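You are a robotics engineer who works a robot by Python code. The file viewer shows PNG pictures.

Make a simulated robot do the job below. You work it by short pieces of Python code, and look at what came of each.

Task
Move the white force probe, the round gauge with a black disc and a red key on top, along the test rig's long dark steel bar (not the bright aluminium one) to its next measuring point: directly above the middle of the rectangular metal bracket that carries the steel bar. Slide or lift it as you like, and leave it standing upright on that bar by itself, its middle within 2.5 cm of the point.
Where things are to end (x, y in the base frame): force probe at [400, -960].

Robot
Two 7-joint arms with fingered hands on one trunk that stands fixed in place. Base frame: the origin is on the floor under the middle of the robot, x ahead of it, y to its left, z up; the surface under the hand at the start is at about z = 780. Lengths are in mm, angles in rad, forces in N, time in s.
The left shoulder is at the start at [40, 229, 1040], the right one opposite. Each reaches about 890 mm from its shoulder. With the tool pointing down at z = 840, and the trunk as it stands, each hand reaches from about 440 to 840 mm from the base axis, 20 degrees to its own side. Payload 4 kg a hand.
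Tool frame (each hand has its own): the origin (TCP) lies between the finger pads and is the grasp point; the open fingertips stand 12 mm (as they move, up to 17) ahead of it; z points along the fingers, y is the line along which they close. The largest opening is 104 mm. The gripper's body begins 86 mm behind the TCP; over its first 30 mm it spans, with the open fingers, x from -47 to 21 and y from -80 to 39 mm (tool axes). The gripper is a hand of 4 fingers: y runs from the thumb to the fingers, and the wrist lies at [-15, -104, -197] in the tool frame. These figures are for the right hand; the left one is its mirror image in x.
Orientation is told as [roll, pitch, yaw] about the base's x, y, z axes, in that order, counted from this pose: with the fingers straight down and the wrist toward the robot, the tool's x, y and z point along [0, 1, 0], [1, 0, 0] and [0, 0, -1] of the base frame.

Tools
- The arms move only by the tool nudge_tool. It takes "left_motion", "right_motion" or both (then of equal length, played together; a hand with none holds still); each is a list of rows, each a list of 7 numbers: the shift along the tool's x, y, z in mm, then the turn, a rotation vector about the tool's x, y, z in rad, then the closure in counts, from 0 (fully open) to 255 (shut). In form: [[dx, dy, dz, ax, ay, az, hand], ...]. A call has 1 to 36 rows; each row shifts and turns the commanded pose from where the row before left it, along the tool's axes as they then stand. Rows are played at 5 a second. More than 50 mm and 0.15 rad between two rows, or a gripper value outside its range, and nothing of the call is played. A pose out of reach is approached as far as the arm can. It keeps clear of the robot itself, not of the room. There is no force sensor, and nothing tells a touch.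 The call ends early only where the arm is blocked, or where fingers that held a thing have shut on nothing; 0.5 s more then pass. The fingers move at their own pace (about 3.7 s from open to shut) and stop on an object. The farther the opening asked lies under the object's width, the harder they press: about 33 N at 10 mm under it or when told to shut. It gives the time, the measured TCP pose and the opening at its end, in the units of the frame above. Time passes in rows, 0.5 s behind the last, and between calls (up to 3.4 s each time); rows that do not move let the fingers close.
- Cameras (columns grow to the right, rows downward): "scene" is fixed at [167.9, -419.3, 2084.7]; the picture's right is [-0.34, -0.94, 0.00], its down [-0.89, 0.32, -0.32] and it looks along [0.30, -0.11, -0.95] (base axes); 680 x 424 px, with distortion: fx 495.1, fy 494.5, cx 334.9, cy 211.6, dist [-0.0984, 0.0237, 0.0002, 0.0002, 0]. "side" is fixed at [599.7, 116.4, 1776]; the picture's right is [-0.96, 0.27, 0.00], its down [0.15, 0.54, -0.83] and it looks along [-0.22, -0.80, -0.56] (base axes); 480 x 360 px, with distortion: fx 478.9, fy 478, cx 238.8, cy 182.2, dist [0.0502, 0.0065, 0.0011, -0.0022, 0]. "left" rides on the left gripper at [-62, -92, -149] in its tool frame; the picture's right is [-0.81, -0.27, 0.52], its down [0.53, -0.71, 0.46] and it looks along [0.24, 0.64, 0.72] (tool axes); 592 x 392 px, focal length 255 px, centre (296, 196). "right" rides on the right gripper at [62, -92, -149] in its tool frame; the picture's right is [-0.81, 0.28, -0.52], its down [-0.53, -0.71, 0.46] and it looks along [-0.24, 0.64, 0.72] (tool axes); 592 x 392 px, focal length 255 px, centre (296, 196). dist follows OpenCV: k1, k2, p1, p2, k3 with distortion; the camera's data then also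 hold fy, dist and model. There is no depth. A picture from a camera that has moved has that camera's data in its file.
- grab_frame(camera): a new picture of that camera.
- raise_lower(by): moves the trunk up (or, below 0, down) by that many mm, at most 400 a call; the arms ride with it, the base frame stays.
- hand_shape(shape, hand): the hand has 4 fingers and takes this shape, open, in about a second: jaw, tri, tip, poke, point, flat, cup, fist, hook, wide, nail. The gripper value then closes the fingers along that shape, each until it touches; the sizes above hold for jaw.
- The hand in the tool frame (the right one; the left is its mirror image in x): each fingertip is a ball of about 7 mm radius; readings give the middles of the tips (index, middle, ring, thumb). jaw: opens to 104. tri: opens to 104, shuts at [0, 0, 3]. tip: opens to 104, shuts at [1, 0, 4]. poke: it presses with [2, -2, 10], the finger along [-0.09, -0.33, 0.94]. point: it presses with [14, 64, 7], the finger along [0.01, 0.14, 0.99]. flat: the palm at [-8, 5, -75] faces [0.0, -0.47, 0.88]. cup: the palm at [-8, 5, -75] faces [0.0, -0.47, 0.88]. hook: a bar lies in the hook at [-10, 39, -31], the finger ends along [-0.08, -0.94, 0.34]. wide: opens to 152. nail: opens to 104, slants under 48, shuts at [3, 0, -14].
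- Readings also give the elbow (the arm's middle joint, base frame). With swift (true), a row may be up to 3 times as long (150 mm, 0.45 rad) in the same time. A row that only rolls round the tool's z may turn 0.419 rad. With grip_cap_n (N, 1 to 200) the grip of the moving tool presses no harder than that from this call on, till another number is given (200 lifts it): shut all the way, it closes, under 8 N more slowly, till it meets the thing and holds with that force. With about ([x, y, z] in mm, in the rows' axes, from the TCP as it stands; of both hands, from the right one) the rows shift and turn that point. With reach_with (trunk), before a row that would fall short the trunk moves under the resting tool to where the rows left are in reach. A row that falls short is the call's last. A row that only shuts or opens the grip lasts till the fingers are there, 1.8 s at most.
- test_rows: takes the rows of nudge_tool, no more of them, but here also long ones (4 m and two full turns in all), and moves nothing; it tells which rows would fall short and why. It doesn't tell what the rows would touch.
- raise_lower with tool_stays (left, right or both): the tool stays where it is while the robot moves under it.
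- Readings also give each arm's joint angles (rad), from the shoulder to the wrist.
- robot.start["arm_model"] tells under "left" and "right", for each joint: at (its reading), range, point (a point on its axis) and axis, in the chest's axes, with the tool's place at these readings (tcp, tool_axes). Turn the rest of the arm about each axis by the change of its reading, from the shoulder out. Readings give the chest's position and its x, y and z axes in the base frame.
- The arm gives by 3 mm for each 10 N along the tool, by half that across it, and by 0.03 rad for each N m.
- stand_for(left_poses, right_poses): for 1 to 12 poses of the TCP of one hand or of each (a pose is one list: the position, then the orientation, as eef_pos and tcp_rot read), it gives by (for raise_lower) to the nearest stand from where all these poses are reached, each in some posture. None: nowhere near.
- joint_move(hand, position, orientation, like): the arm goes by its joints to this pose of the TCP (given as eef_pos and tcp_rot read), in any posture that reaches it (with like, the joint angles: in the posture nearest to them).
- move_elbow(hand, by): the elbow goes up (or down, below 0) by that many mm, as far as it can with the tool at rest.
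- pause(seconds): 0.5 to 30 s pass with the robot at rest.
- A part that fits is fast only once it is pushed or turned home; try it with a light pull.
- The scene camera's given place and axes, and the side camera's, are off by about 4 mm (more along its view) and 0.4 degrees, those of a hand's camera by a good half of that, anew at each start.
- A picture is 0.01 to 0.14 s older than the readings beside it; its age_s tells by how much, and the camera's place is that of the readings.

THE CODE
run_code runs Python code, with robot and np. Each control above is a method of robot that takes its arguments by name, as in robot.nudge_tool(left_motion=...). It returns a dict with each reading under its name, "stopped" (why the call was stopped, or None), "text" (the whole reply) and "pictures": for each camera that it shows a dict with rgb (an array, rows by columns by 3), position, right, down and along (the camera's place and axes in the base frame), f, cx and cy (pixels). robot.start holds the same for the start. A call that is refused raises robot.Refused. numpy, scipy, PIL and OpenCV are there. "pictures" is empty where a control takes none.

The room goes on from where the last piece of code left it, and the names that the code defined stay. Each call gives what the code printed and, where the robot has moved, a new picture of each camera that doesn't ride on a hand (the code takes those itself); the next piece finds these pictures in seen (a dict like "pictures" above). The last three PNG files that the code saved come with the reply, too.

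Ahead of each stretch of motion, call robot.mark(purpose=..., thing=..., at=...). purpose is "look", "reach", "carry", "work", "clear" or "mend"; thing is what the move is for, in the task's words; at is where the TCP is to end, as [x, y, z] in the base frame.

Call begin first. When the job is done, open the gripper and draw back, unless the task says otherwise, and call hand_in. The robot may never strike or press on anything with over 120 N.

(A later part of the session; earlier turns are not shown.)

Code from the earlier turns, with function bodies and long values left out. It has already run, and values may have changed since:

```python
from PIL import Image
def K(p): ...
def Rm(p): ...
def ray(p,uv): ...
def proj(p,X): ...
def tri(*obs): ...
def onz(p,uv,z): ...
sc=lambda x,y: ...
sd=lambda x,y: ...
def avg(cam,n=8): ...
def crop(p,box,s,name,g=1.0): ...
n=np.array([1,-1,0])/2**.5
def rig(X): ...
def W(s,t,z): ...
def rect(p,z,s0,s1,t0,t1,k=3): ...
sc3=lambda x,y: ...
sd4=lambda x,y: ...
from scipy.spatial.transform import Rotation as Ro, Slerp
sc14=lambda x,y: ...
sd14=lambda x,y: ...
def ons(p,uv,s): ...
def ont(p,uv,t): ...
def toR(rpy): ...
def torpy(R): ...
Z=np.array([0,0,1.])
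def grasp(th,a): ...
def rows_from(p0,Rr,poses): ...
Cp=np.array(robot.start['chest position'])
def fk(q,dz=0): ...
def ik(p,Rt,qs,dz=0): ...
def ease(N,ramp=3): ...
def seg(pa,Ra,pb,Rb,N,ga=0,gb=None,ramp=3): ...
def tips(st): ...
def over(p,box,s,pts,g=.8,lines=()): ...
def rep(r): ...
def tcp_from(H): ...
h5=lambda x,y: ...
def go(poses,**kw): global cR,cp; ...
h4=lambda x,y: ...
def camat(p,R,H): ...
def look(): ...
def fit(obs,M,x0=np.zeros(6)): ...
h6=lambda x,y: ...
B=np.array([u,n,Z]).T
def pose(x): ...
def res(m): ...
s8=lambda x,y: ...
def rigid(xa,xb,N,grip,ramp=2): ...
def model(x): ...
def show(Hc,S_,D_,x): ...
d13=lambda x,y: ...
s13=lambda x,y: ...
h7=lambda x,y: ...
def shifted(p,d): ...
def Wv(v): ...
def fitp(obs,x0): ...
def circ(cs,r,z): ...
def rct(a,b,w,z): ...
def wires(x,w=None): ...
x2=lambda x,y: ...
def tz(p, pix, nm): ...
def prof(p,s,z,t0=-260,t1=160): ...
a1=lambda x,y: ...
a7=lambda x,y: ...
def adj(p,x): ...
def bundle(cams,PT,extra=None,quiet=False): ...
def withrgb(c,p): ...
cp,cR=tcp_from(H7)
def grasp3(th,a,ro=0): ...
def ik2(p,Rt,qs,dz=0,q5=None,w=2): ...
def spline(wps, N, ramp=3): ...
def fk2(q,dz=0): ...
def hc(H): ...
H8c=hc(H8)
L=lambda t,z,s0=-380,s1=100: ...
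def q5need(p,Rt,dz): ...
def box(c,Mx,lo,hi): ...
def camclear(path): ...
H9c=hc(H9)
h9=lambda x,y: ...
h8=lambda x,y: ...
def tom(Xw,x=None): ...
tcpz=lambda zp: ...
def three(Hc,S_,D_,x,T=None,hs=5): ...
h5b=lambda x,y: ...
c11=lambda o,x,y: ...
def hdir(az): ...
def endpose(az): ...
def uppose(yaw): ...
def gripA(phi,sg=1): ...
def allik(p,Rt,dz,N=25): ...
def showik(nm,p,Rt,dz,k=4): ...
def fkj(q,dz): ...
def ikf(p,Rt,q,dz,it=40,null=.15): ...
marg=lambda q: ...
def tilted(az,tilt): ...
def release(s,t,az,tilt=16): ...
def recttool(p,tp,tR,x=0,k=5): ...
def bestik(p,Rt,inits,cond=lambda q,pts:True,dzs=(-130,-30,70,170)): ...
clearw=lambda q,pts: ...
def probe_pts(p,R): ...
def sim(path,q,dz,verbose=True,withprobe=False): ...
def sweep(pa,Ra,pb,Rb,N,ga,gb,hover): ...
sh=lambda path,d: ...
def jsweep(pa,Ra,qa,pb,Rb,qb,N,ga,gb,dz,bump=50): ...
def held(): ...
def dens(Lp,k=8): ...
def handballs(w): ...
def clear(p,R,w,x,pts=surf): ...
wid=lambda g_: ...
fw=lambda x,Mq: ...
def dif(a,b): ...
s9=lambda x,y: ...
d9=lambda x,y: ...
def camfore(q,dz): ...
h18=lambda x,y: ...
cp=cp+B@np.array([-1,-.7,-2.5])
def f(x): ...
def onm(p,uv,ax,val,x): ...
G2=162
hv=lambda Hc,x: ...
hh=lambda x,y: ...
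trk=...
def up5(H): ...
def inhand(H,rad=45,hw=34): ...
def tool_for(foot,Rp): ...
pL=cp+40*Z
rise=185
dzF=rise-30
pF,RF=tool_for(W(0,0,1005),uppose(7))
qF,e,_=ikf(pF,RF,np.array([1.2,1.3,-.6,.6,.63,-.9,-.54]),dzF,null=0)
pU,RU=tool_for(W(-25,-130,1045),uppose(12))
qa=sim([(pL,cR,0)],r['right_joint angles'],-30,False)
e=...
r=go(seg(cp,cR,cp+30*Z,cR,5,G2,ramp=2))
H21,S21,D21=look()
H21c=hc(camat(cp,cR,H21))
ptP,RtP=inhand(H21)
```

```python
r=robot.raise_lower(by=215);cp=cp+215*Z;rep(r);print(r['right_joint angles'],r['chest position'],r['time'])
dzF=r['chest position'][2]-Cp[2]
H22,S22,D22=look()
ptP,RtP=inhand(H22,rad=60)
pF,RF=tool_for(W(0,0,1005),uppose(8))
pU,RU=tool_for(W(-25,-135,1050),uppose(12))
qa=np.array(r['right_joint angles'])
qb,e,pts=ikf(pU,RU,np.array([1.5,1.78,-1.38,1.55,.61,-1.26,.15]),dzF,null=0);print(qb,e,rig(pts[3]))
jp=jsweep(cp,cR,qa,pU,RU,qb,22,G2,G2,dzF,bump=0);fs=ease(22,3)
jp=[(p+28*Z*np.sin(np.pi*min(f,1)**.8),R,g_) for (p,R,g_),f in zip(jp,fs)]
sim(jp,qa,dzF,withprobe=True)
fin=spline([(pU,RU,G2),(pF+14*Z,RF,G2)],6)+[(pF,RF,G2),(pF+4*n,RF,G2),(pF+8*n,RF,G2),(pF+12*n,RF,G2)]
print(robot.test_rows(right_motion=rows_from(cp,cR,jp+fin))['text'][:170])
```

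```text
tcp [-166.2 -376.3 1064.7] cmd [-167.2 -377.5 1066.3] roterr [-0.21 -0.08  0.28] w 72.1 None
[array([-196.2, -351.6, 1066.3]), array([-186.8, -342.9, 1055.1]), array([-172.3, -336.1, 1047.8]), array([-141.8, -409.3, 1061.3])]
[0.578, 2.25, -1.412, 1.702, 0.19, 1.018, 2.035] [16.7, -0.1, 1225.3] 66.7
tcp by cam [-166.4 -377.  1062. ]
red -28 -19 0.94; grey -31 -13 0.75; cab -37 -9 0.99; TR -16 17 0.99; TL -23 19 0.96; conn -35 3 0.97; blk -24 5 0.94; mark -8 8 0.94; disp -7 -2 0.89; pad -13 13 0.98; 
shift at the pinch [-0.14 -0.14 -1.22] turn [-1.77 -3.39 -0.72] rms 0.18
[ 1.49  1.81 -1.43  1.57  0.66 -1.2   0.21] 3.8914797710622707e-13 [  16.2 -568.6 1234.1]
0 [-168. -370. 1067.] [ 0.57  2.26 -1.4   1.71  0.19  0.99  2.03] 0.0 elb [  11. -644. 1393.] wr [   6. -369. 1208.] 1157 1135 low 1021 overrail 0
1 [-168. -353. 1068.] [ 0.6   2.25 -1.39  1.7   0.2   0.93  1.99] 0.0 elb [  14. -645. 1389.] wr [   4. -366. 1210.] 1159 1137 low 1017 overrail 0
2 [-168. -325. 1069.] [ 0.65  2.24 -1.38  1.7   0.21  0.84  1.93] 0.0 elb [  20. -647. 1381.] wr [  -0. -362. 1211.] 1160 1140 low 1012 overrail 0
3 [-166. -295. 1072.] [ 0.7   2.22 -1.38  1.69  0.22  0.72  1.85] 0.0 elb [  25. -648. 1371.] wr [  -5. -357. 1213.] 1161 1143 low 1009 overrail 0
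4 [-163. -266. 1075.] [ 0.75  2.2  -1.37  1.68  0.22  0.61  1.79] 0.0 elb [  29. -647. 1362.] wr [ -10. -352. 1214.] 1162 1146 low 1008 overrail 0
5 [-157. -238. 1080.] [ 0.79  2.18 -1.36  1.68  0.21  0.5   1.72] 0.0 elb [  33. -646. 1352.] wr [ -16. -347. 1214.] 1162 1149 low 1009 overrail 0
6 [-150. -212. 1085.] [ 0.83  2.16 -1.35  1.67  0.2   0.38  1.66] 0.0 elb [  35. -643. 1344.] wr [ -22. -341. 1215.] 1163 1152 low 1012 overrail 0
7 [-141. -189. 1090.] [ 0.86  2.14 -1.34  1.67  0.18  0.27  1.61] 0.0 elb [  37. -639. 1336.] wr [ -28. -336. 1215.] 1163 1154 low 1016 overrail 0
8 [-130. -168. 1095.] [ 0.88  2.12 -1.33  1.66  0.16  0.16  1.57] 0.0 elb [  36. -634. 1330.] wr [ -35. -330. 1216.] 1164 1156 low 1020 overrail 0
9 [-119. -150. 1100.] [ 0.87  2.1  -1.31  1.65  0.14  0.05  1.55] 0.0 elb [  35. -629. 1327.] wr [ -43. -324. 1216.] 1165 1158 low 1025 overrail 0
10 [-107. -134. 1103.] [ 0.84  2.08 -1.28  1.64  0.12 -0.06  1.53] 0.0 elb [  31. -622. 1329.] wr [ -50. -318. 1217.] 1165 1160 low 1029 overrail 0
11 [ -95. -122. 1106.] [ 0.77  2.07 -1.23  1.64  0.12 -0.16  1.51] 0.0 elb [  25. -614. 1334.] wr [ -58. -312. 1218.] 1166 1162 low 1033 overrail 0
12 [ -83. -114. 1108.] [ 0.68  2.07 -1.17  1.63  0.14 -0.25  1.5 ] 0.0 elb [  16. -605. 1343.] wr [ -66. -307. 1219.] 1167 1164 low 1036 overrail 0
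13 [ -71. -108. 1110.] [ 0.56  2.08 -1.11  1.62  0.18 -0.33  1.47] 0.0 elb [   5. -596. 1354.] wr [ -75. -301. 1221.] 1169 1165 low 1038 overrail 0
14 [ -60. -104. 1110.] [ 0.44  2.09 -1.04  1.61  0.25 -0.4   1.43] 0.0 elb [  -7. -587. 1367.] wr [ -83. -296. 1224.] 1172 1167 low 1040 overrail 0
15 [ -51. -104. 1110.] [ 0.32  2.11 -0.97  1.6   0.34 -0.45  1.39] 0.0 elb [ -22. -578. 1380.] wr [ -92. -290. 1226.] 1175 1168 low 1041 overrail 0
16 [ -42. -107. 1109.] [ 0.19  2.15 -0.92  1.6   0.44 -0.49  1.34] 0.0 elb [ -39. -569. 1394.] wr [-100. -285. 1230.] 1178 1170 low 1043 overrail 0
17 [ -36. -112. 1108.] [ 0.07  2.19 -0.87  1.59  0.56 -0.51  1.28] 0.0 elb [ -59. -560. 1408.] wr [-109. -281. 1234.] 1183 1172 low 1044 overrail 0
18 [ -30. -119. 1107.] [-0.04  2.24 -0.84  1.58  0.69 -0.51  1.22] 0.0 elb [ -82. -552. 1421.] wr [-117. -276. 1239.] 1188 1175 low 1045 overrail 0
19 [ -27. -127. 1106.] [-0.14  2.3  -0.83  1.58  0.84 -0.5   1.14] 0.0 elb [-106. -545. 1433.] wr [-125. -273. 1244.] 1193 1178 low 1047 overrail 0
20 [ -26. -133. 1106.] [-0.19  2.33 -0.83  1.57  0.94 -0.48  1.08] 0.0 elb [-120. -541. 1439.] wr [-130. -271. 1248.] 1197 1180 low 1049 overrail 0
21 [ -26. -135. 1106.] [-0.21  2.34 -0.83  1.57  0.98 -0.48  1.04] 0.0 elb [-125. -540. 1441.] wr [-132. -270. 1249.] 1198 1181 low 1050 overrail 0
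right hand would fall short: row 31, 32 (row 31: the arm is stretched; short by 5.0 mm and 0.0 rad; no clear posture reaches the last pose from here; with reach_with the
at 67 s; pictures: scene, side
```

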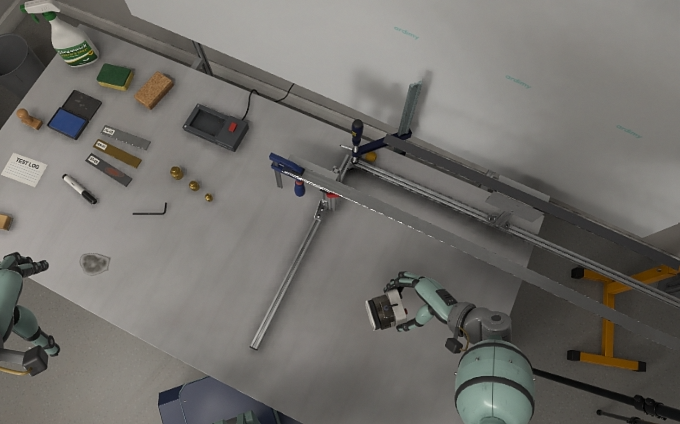

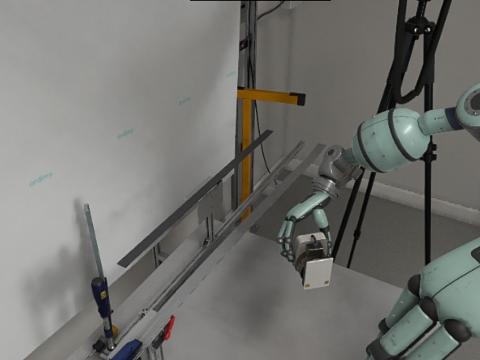

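```python
jp=jsweep(cp,cR,qa,pU,RU,qb,24,G2,G2,dzF,bump=0);fs=ease(24,3)
jp=[(p+42*Z*np.sin(np.pi*min(f,1)**.7),R,g_) for (p,R,g_),f in zip(jp,fs)]
print([round(probe_pts(p,R)[:,2].min()) for p,R,_ in jp],sim(jp,qa,dzF,False))
t=robot.test_rows(right_motion=rows_from(cp,cR,jp+fin[:7]))['text'];print(t[:170]);assert t.startswith('every')
r=go(jp);print(rig(r['right_elbow']))
H23,S23,D23=look();H23c=hc(camat(cp,cR,H23))
ptP,RtP=inhand(H23,rad=60)
three(H23c,S23,D23,held())
Image.fromarray(over(H23c,(0,0,592,392),2,[],g=.7,lines=[L(-13,1005,-340,300),L(12.5,1005,-340,300)])).save('a.png')
print([((np.array(t)-ptP)@RtP).round(1) for t in r['right_fingertips']])
```

```text
[1024, 1024, 1023, 1022, 1022, 1023, 1026, 1028, 1032, 1035, 1038, 1041, 1044, 1045, 1047, 1047, 1047, 1047, 1047, 1047, 1047, 1048, 1049, 1050] [-0.28  2.39 -0.85  1.57  0.96 -0.42  1.13]
every row is in reach
right fingertips at the last pose, as now bent (base frame): [[432.0, -982.0, 1057.0], [425.0, -991.0, 1069.0], [417.0, -995.0, 1083.0], [365.0, -93
tcp [ -24.3 -133.9 1107.6] cmd [ -25.7 -135.2 1106.5] roterr [-0.1   0.09  0.3 ] w 70.9 None
[array([ -34.5,  -96.9, 1101.7]), array([ -22.4,  -94.8, 1113.5]), array([ -13.9,  -96.7, 1128.8]), array([ -12.5, -173.3, 1103. ])]
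[-0.291, 2.4, -0.864, 1.571, 0.927, -0.396, 1.192] [[6.3, 38.1, 3.6], [-10.7, 37.8, 4.5], [-27.3, 34.5, -0.4], [0.6, -41.2, 4.2]] [16.8, -1.1, 1225.2] 72.6
[-146.4 -530.3 1447.5]
tcp by cam [ -22.5 -134.5 1107.1]
red -22 -30 0.77; grey -23 -15 0.88; cab -27 -14 0.98; TR -8 -6 0.92; TL -18 8 0.79; conn -27 -7 0.88; blk 7 46 0.7; mark -15 -2 0.92; disp -15 -11 0.89; pad -7 0 0.88; 
shift at the pinch [ 0.24  0.79 -1.81] turn [-1.21 -2.12 -1.13] rms 2.65
S origin [456 186]
D origin [197 139]
[array([-3.4, 37.3, 50.7]), array([ 8.7, 36.9, 62.7]), array([16.2, 33.4, 78.2]), array([  2.4, -42. ,  52.8])]
at 73 s; pictures: scene, side, b.png, c.png, a.png
```

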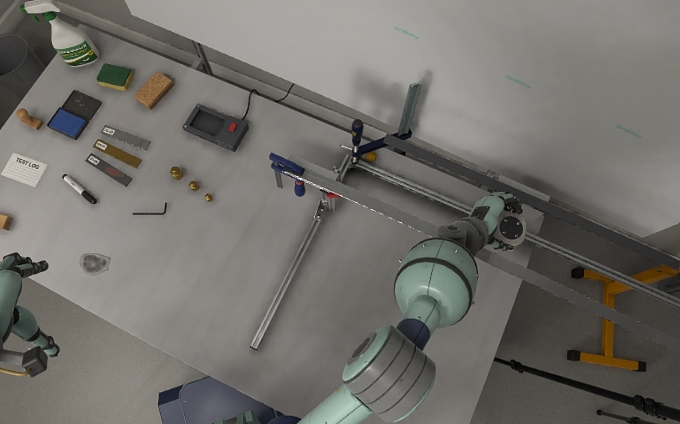

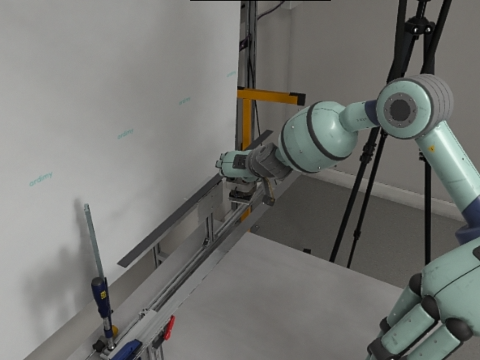

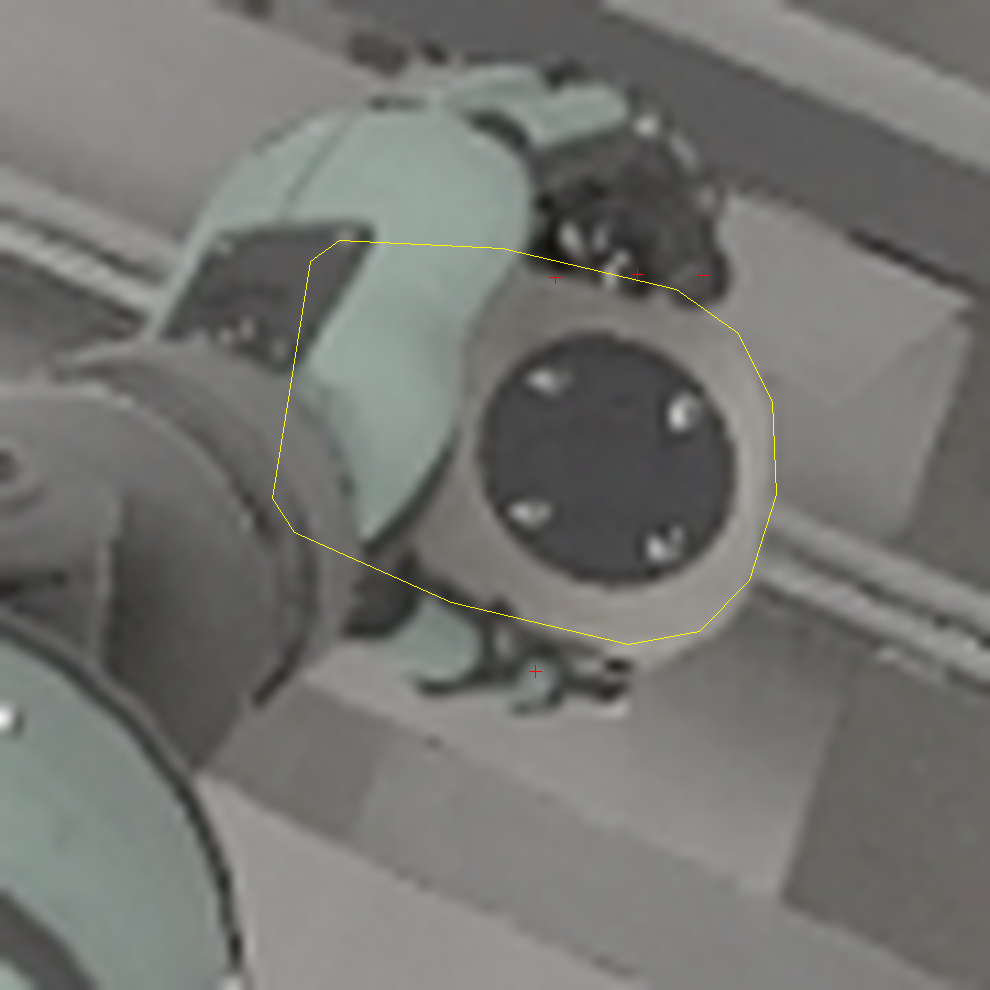

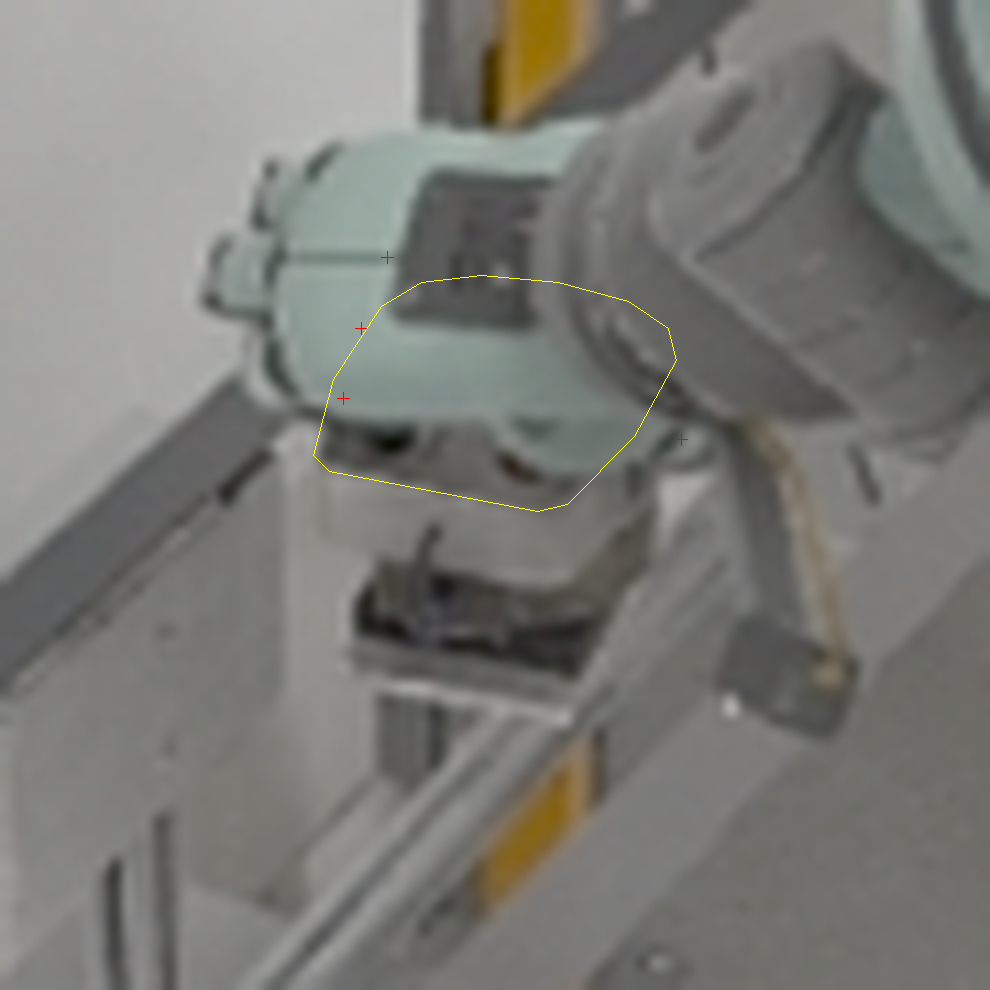

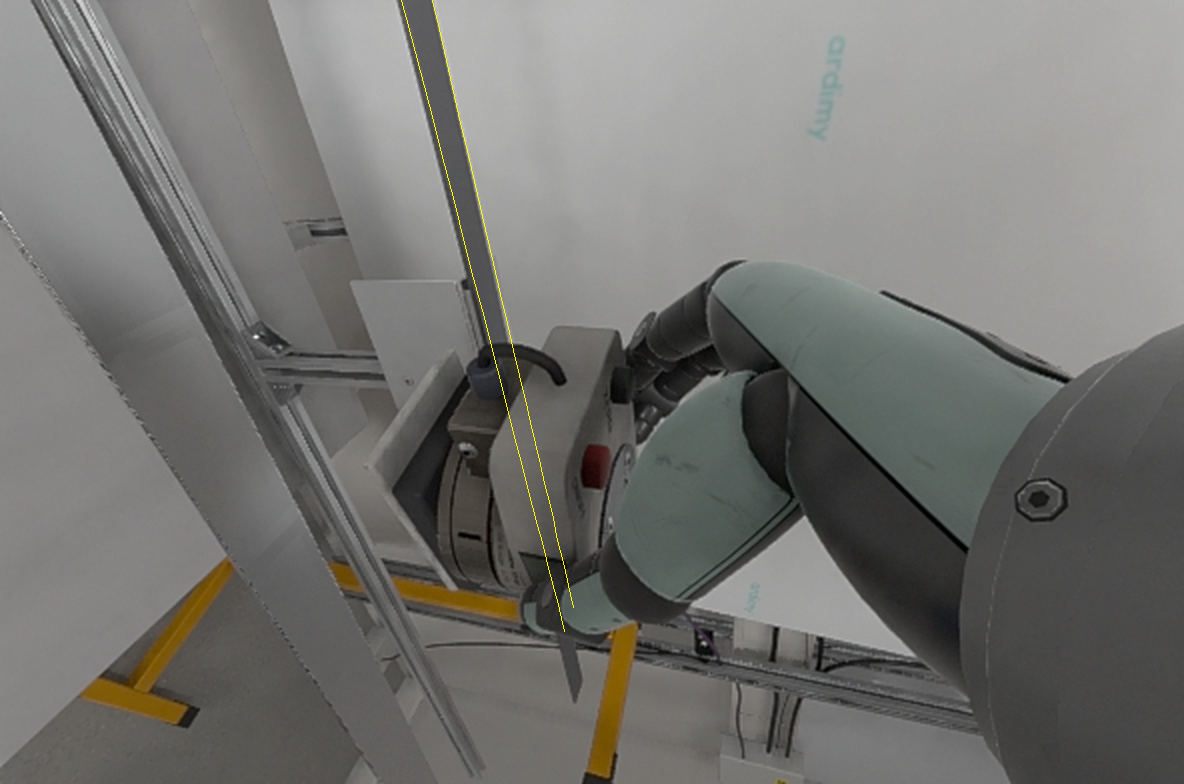

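```python
trk.pop('blk',None)
ptP,RtP=inhand(H23,rad=50)
print('probe axes now\n',B.T@cR@RtP)
for yaw in (8,10,12,14):
    pF,RF=tool_for(W(0,-.5,1005),uppose(yaw))
    fin=spline([(cp,cR,G2),(pF+22*Z-25*n,RF,G2),(pF+12*Z,RF,G2)],9)
    print(yaw,sim(fin+[(pF,RF,0)],r['right_joint angles'],dzF,False),robot.test_rows(right_motion=rows_from(cp,cR,fin+[(pF+k*n,RF,G2) for k in (0,3,6,9,12,15,18)]))['text'][:150])
Image.fromarray(over(H23c,(165,130,335,310),6,[],g=.7,lines=wires(held(),[rct(-39.5,40.5,27.5,0)]))).save('a.png')
print('bracket ends',[ont(H23c,x2(*a),-13) for a in [(352,281),(460,281)]],[ont(H9c,x2(*a),-13) for a in [(495,208),(594,58)]],[ont(H8c,x2(*a),-13) for a in [(431,367),(519,273)]])
```

```text
red -22 -30 0.77; grey -23 -15 0.88; cab -27 -14 0.98; TR -8 -6 0.92; TL -18 8 0.79; conn -27 -7 0.88; mark -15 -2 0.92; disp -15 -11 0.89; pad -7 0 0.88; 
shift at the pinch [-0.05  0.41 -1.81] turn [-1.16 -2.08 -1.42] rms 0.65
probe axes now
 [[ 0.98 -0.2   0.02]
 [ 0.2   0.98 -0.01]
 [-0.02  0.01  1.  ]]
8 [-1.06  2.08 -0.13  0.59  1.83 -0.48  0.12] right hand would fall short: row 14, 15, 16 (row 14: the arm is stretched; short by 5.0 mm and 0.0 rad; no clear posture reaches the last pose from he
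10 [-1.01  2.07 -0.16  0.63  1.81 -0.44  0.11] right hand would fall short: row 15, 16 (row 15: the arm is stretched; short by 5.0 mm and 0.0 rad; no clear posture reaches the last pose from here; 
12 [-0.97  2.07 -0.19  0.66  1.8  -0.41  0.1 ] right hand would fall short: row 16 (row 16: the arm is stretched; short by 3.0 mm and 0.0 rad; no clear posture reaches the last pose from here; with
14 [-0.93  2.06 -0.23  0.69  1.8  -0.37  0.08] right hand would fall short: row 16 (row 16: the arm is stretched; short by 3.0 mm and 0.0 rad; no clear posture reaches the last pose from here; with
bracket ends [array([-59.3, -13. , 919.6]), array([-58.3, -13. , 995.8])] [array([-56. , -13. , 917.9]), array([ 73.6, -13. , 916.9])] [array([-55.4, -13. , 918.6]), array([ 72.5, -13. , 917.9])]
at 73 s; pictures: scene, side, a.png
```

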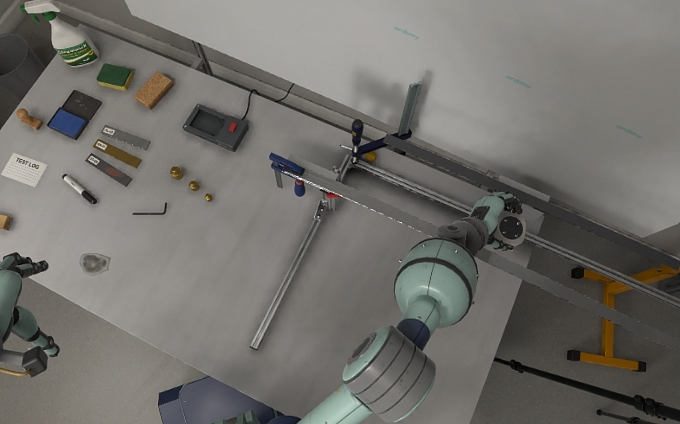

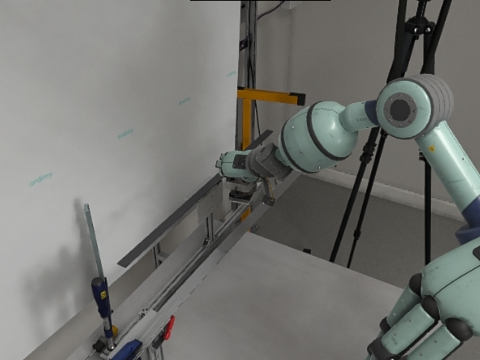

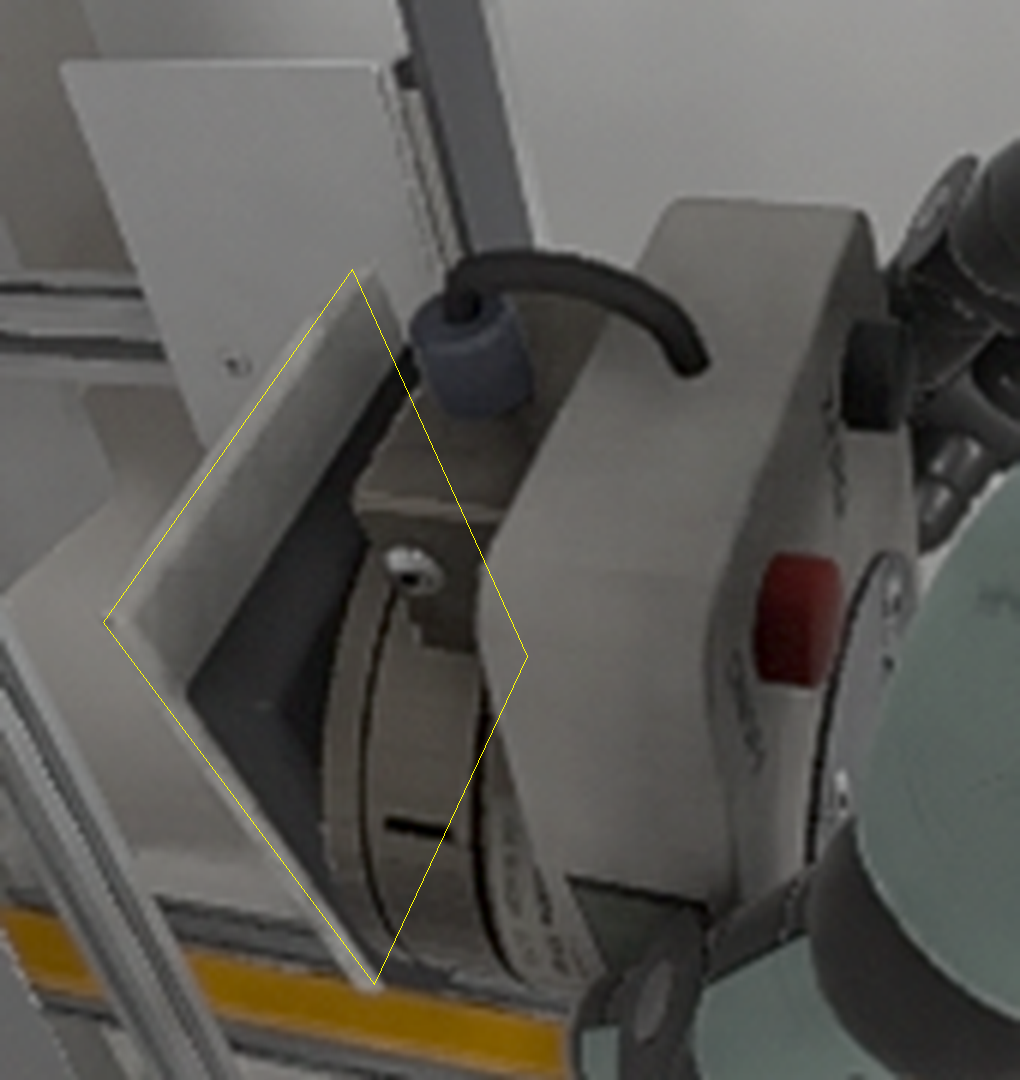

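```python
print(rig(cp),G2,ptP,RtP)
```

```text
[ -25.7 -135.2 1106.5] 162 [41.72 -0.62 38.81] [[-0.67 -0.   -0.74]
 [-0.02  1.    0.02]
 [ 0.74  0.03 -0.67]]
at 73 s; pictures: none, as the robot has not moved
```

```python
H,S_,D_=look();ptP,RtP=inhand(H,rad=50);x=held();print(x[:3],np.degrees(x[3:]))
Hc=hc(camat(cp,cR,H))
three(Hc,S_,D_,x)
Image.fromarray(over(Hc,(0,0,592,392),2,[W(0,0,1005)],g=.6,lines=[L(-13,1005),L(12.5,1005)]+wires(x,[rct(-39.5,40.5,27.5,0)]))).save('a.png')
```

```text
tcp by cam [ -22.5 -134.5 1107.1]
red -22 -29 0.77; grey -23 -15 0.88; cab -27 -14 0.98; TR -8 -6 0.92; TL -18 8 0.8; conn -27 -7 0.88; mark -15 -2 0.92; disp -15 -11 0.89; pad -6 -1 0.89; 
shift at the pinch [-0.02  0.43 -1.84] turn [-1.13 -2.06 -1.44] rms 0.63
[ -26.37 -134.09 1049.46] [ 0.47  1.4  11.28]
S origin [456 186]
D origin [197 139]
at 73 s; pictures: b.png, c.png, a.png
```

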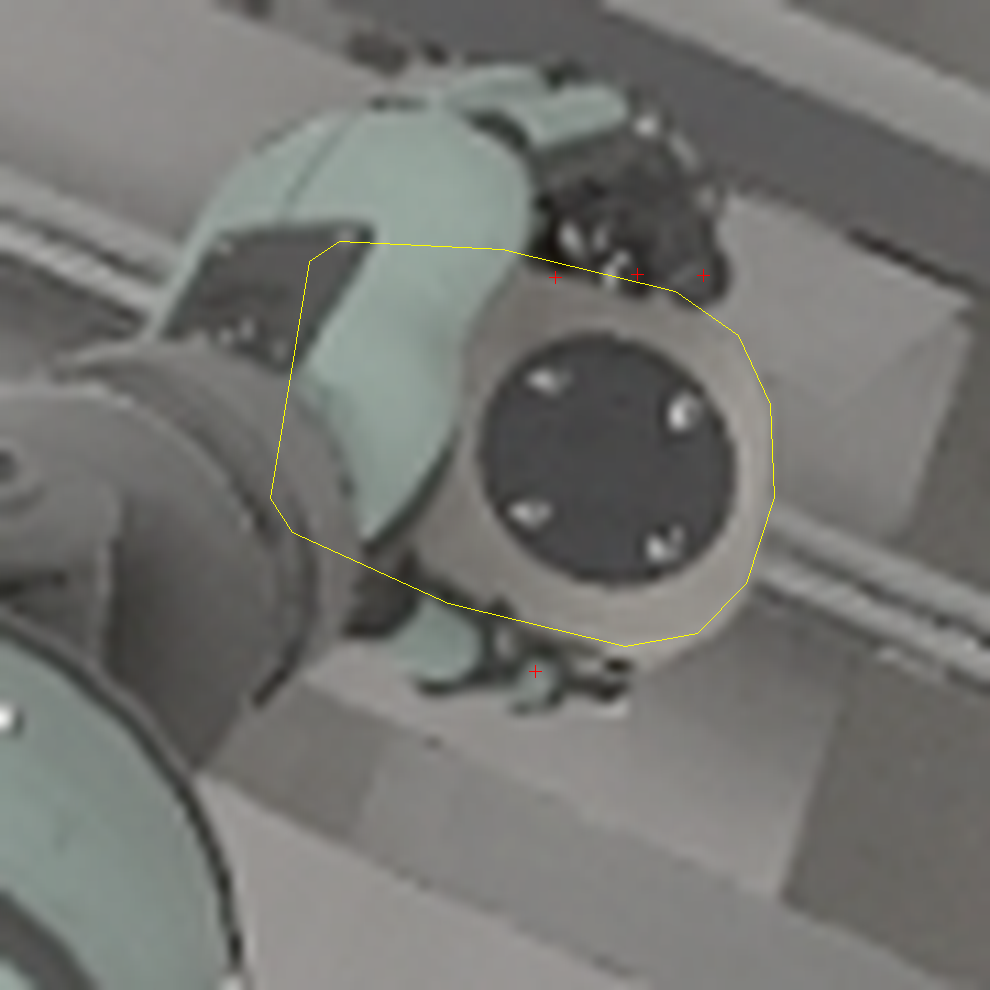

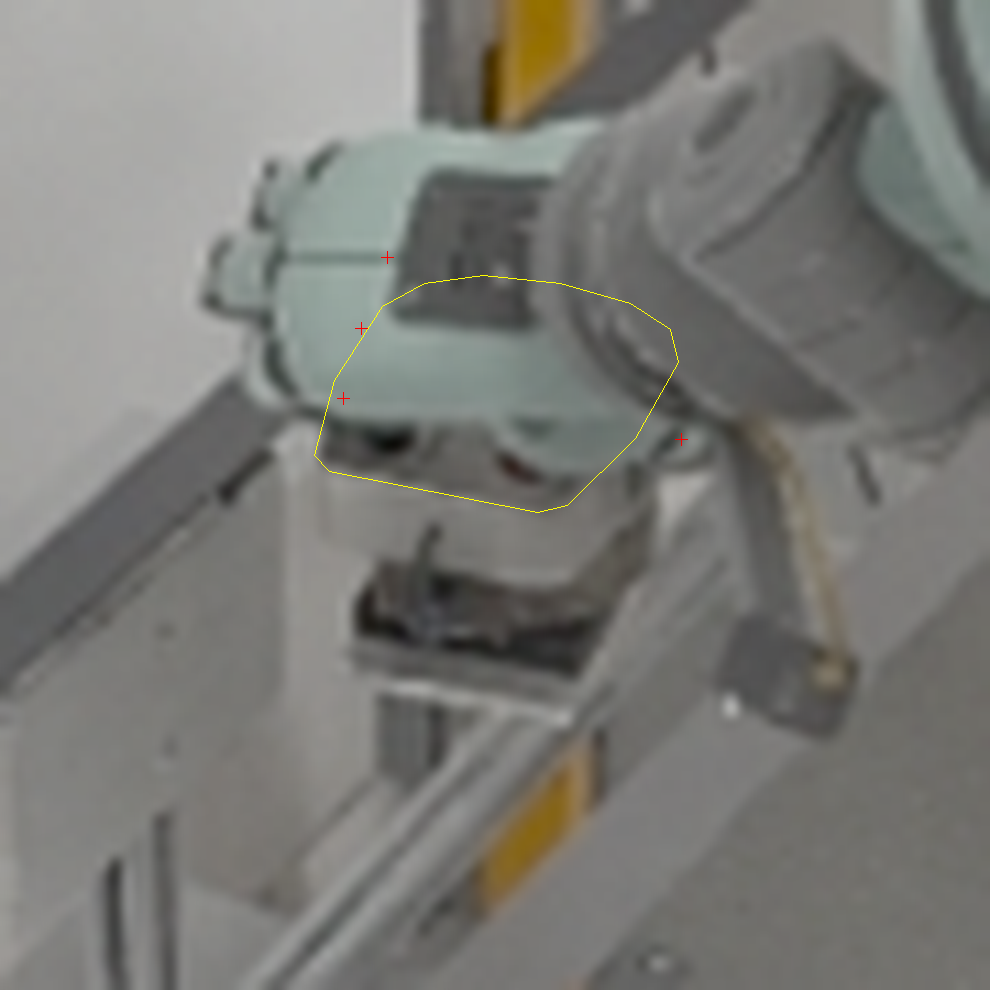

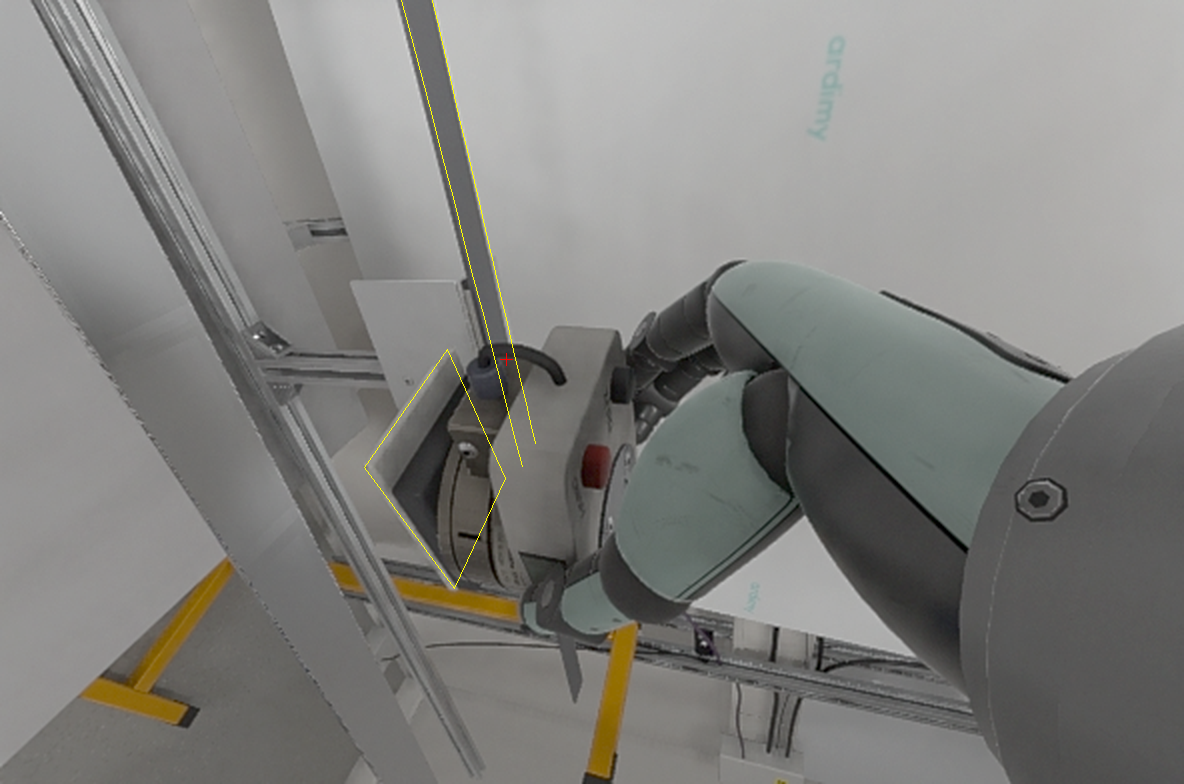

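```python
pF,RF=tool_for(W(0,-.5,1005),uppose(9))
robot.mark(purpose='carry',thing='force probe',at=[float(v) for v in pF])
fin=spline([(cp,cR,G2),(pF+22*Z-25*n,RF,G2),(pF+12*Z,RF,G2)],10)
r=go(fin)
H,S_,D_=look();ptP,RtP=inhand(H,rad=50);x=held();print(x[:3],np.degrees(x[3:]))
Hc=hc(camat(cp,cR,H))
three(Hc,S_,D_,x)
Image.fromarray(over(Hc,(140,100,400,350),4,[W(0,0,1005)],g=.6,lines=[L(-13,1005,s1=400),L(12.5,1005,s1=400)]+wires(x,[rct(-39.5,40.5,27.5,0)]))).save('a.png')
```

```text
tcp [   0.3   -0.7 1076.1] cmd [  -0.8   -1.2 1074. ] roterr [0.34 0.2  0.15] w 70.9 None
[array([  -8.3,   36.6, 1069.5]), array([   3.7,   38.3, 1081.5]), array([  11.8,   36.2, 1097.1]), array([  10.5,  -40.7, 1072.3])]
[-1.002, 2.07, -0.122, 0.595, 1.831, -0.482, 0.059] [[6.3, 38.1, 3.6], [-10.7, 37.8, 4.5], [-27.3, 34.5, -0.4], [0.6, -41.2, 4.2]] [17.2, -0.2, 1224.2] 75.7
tcp by cam [   1.6    1.  1075.7]
red -22 -29 0.78; grey -24 -9 0.85; cab -27 -15 0.98; TR 33 50 0.71; TL -21 12 0.77; conn -26 -8 0.92; mark -15 -2 0.91; disp -15 -11 0.88; pad 11 -44 0.87; 
shift at the pinch [ 0.78  0.54 -2.44] turn [-1.73 -1.79 -1.98] rms 3.99
[   0.58   -0.81 1016.39] [-0.63  0.22  8.47]
S origin [481 143]
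D origin [159 131]
at 76 s; pictures: scene, side, b.png, c.png, a.png
```

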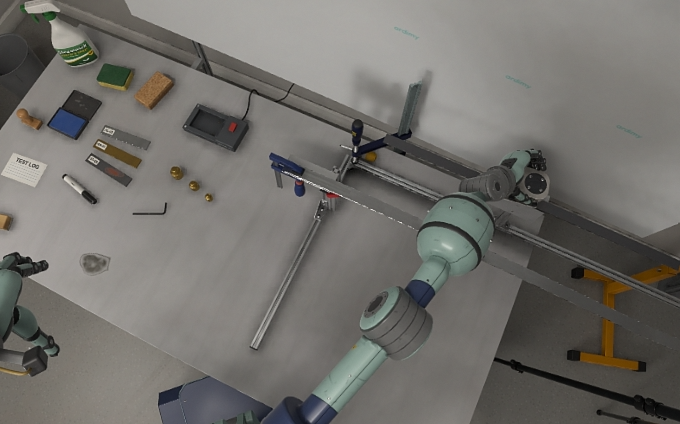

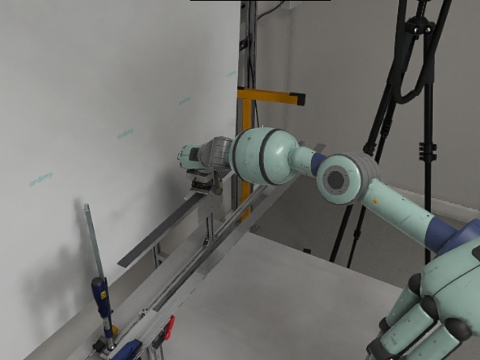

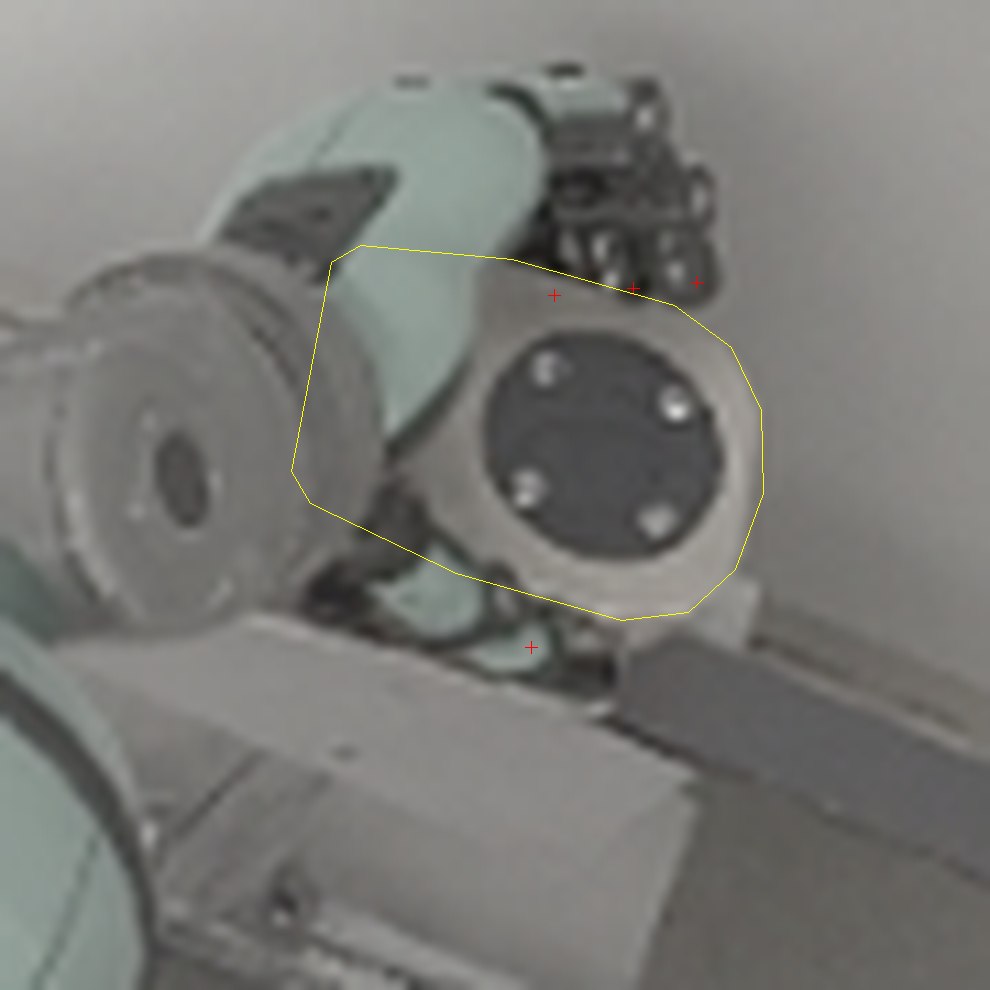

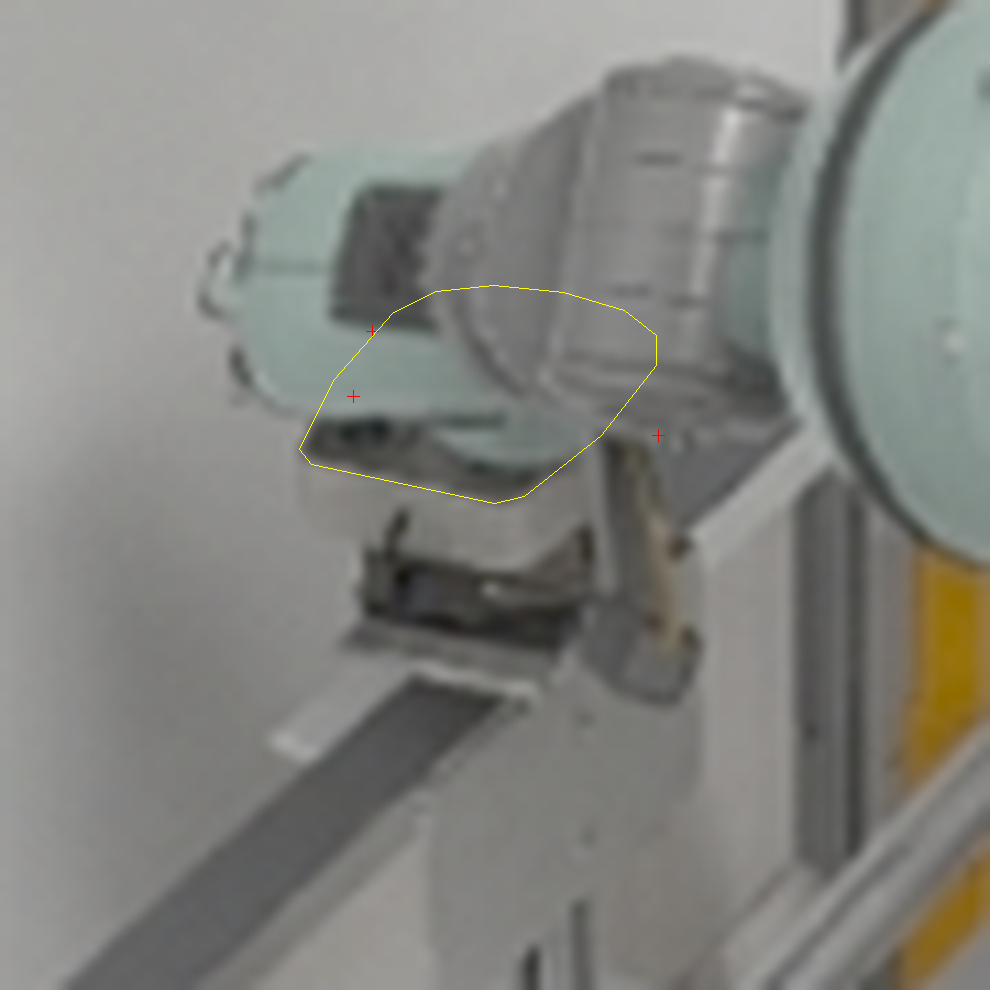

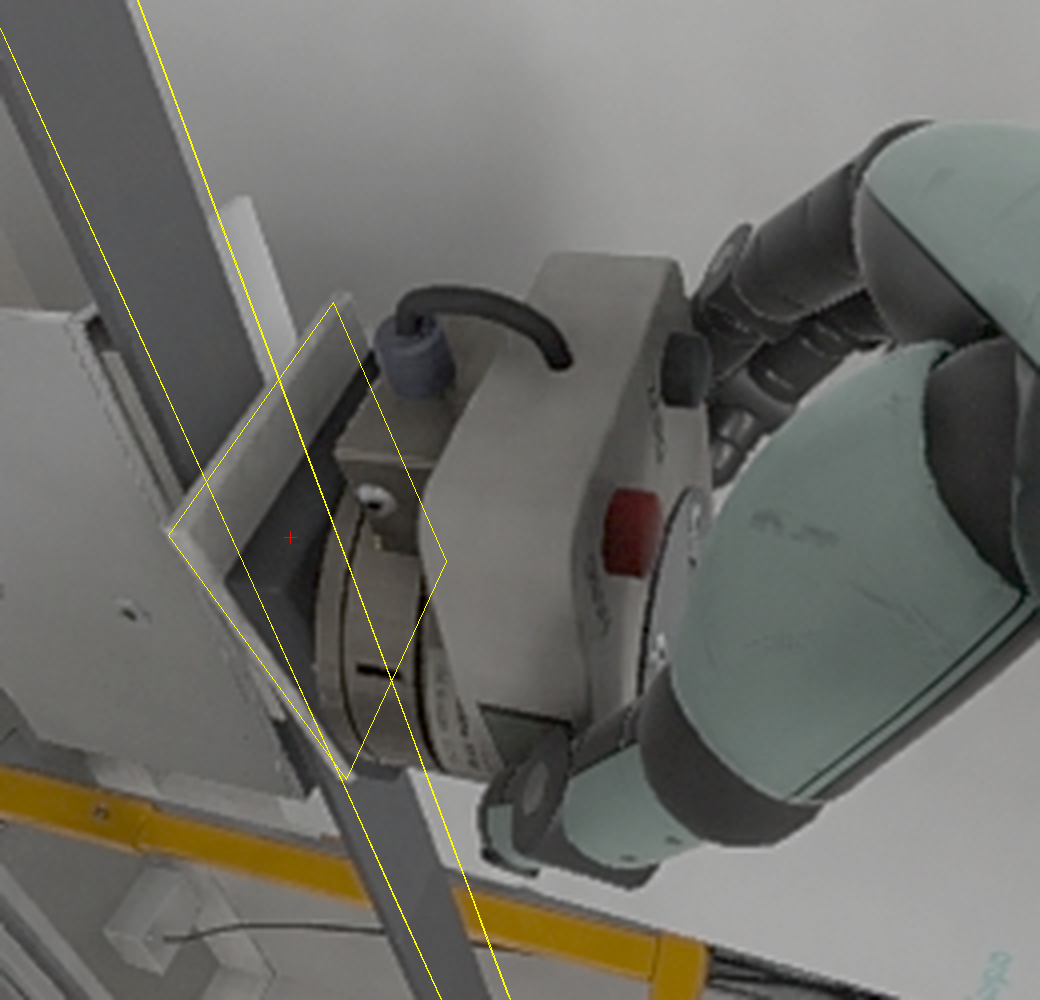

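```python
trk_all=dict(trk)
trk={k:v for k,v in trk_all.items() if k not in('TR','pad','grey','TL')}
ptP2,RtP2=inhand(H,rad=40)
ptP=np.array([41.72,-0.62,38.81]);RtP=RF.T@uppose(9)
print(ptP2,ptP,np.degrees(Ro.from_matrix(RtP.T@RtP2).as_rotvec()))
x=held();print(x[:3],np.degrees(x[3:]))
print('cam',rig(Hc['position']), 'reported',rig(H['position']))
Image.fromarray(over(Hc,(80,0,260,260),5,[],g=.6)).save('a.png')
Image.fromarray(over(Hc,(170,220,310,392),7,[],g=.6)).save('b.png')
Image.fromarray(over(Hc,(0,0,592,392),2,[W(0,0,1005)],g=.6,lines=[L(-13,1005,s1=800),L(12.5,1005,s1=800)]+wires(x,[rct(-39.5,40.5,27.5,0)]))).save('c.png')
```

```text
red -22 -29 0.78; cab -27 -15 0.98; conn -26 -8 0.92; mark -15 -2 0.91; disp -15 -11 0.88; 
shift at the pinch [ 0.85  0.3  -3.25] turn [-2.71 -1.17 -2.51] rms 0.24
[42.78 -2.12 39.72] [41.72 -0.62 38.81] [-1.61  0.89 -1.03]
[   0.     -0.54 1017.03] [-0.  0.  9.]
cam [-132.6 -118.9 1125.4] reported [-132.2 -118.4 1128.7]
at 76 s; pictures: a.png, b.png, c.png
```

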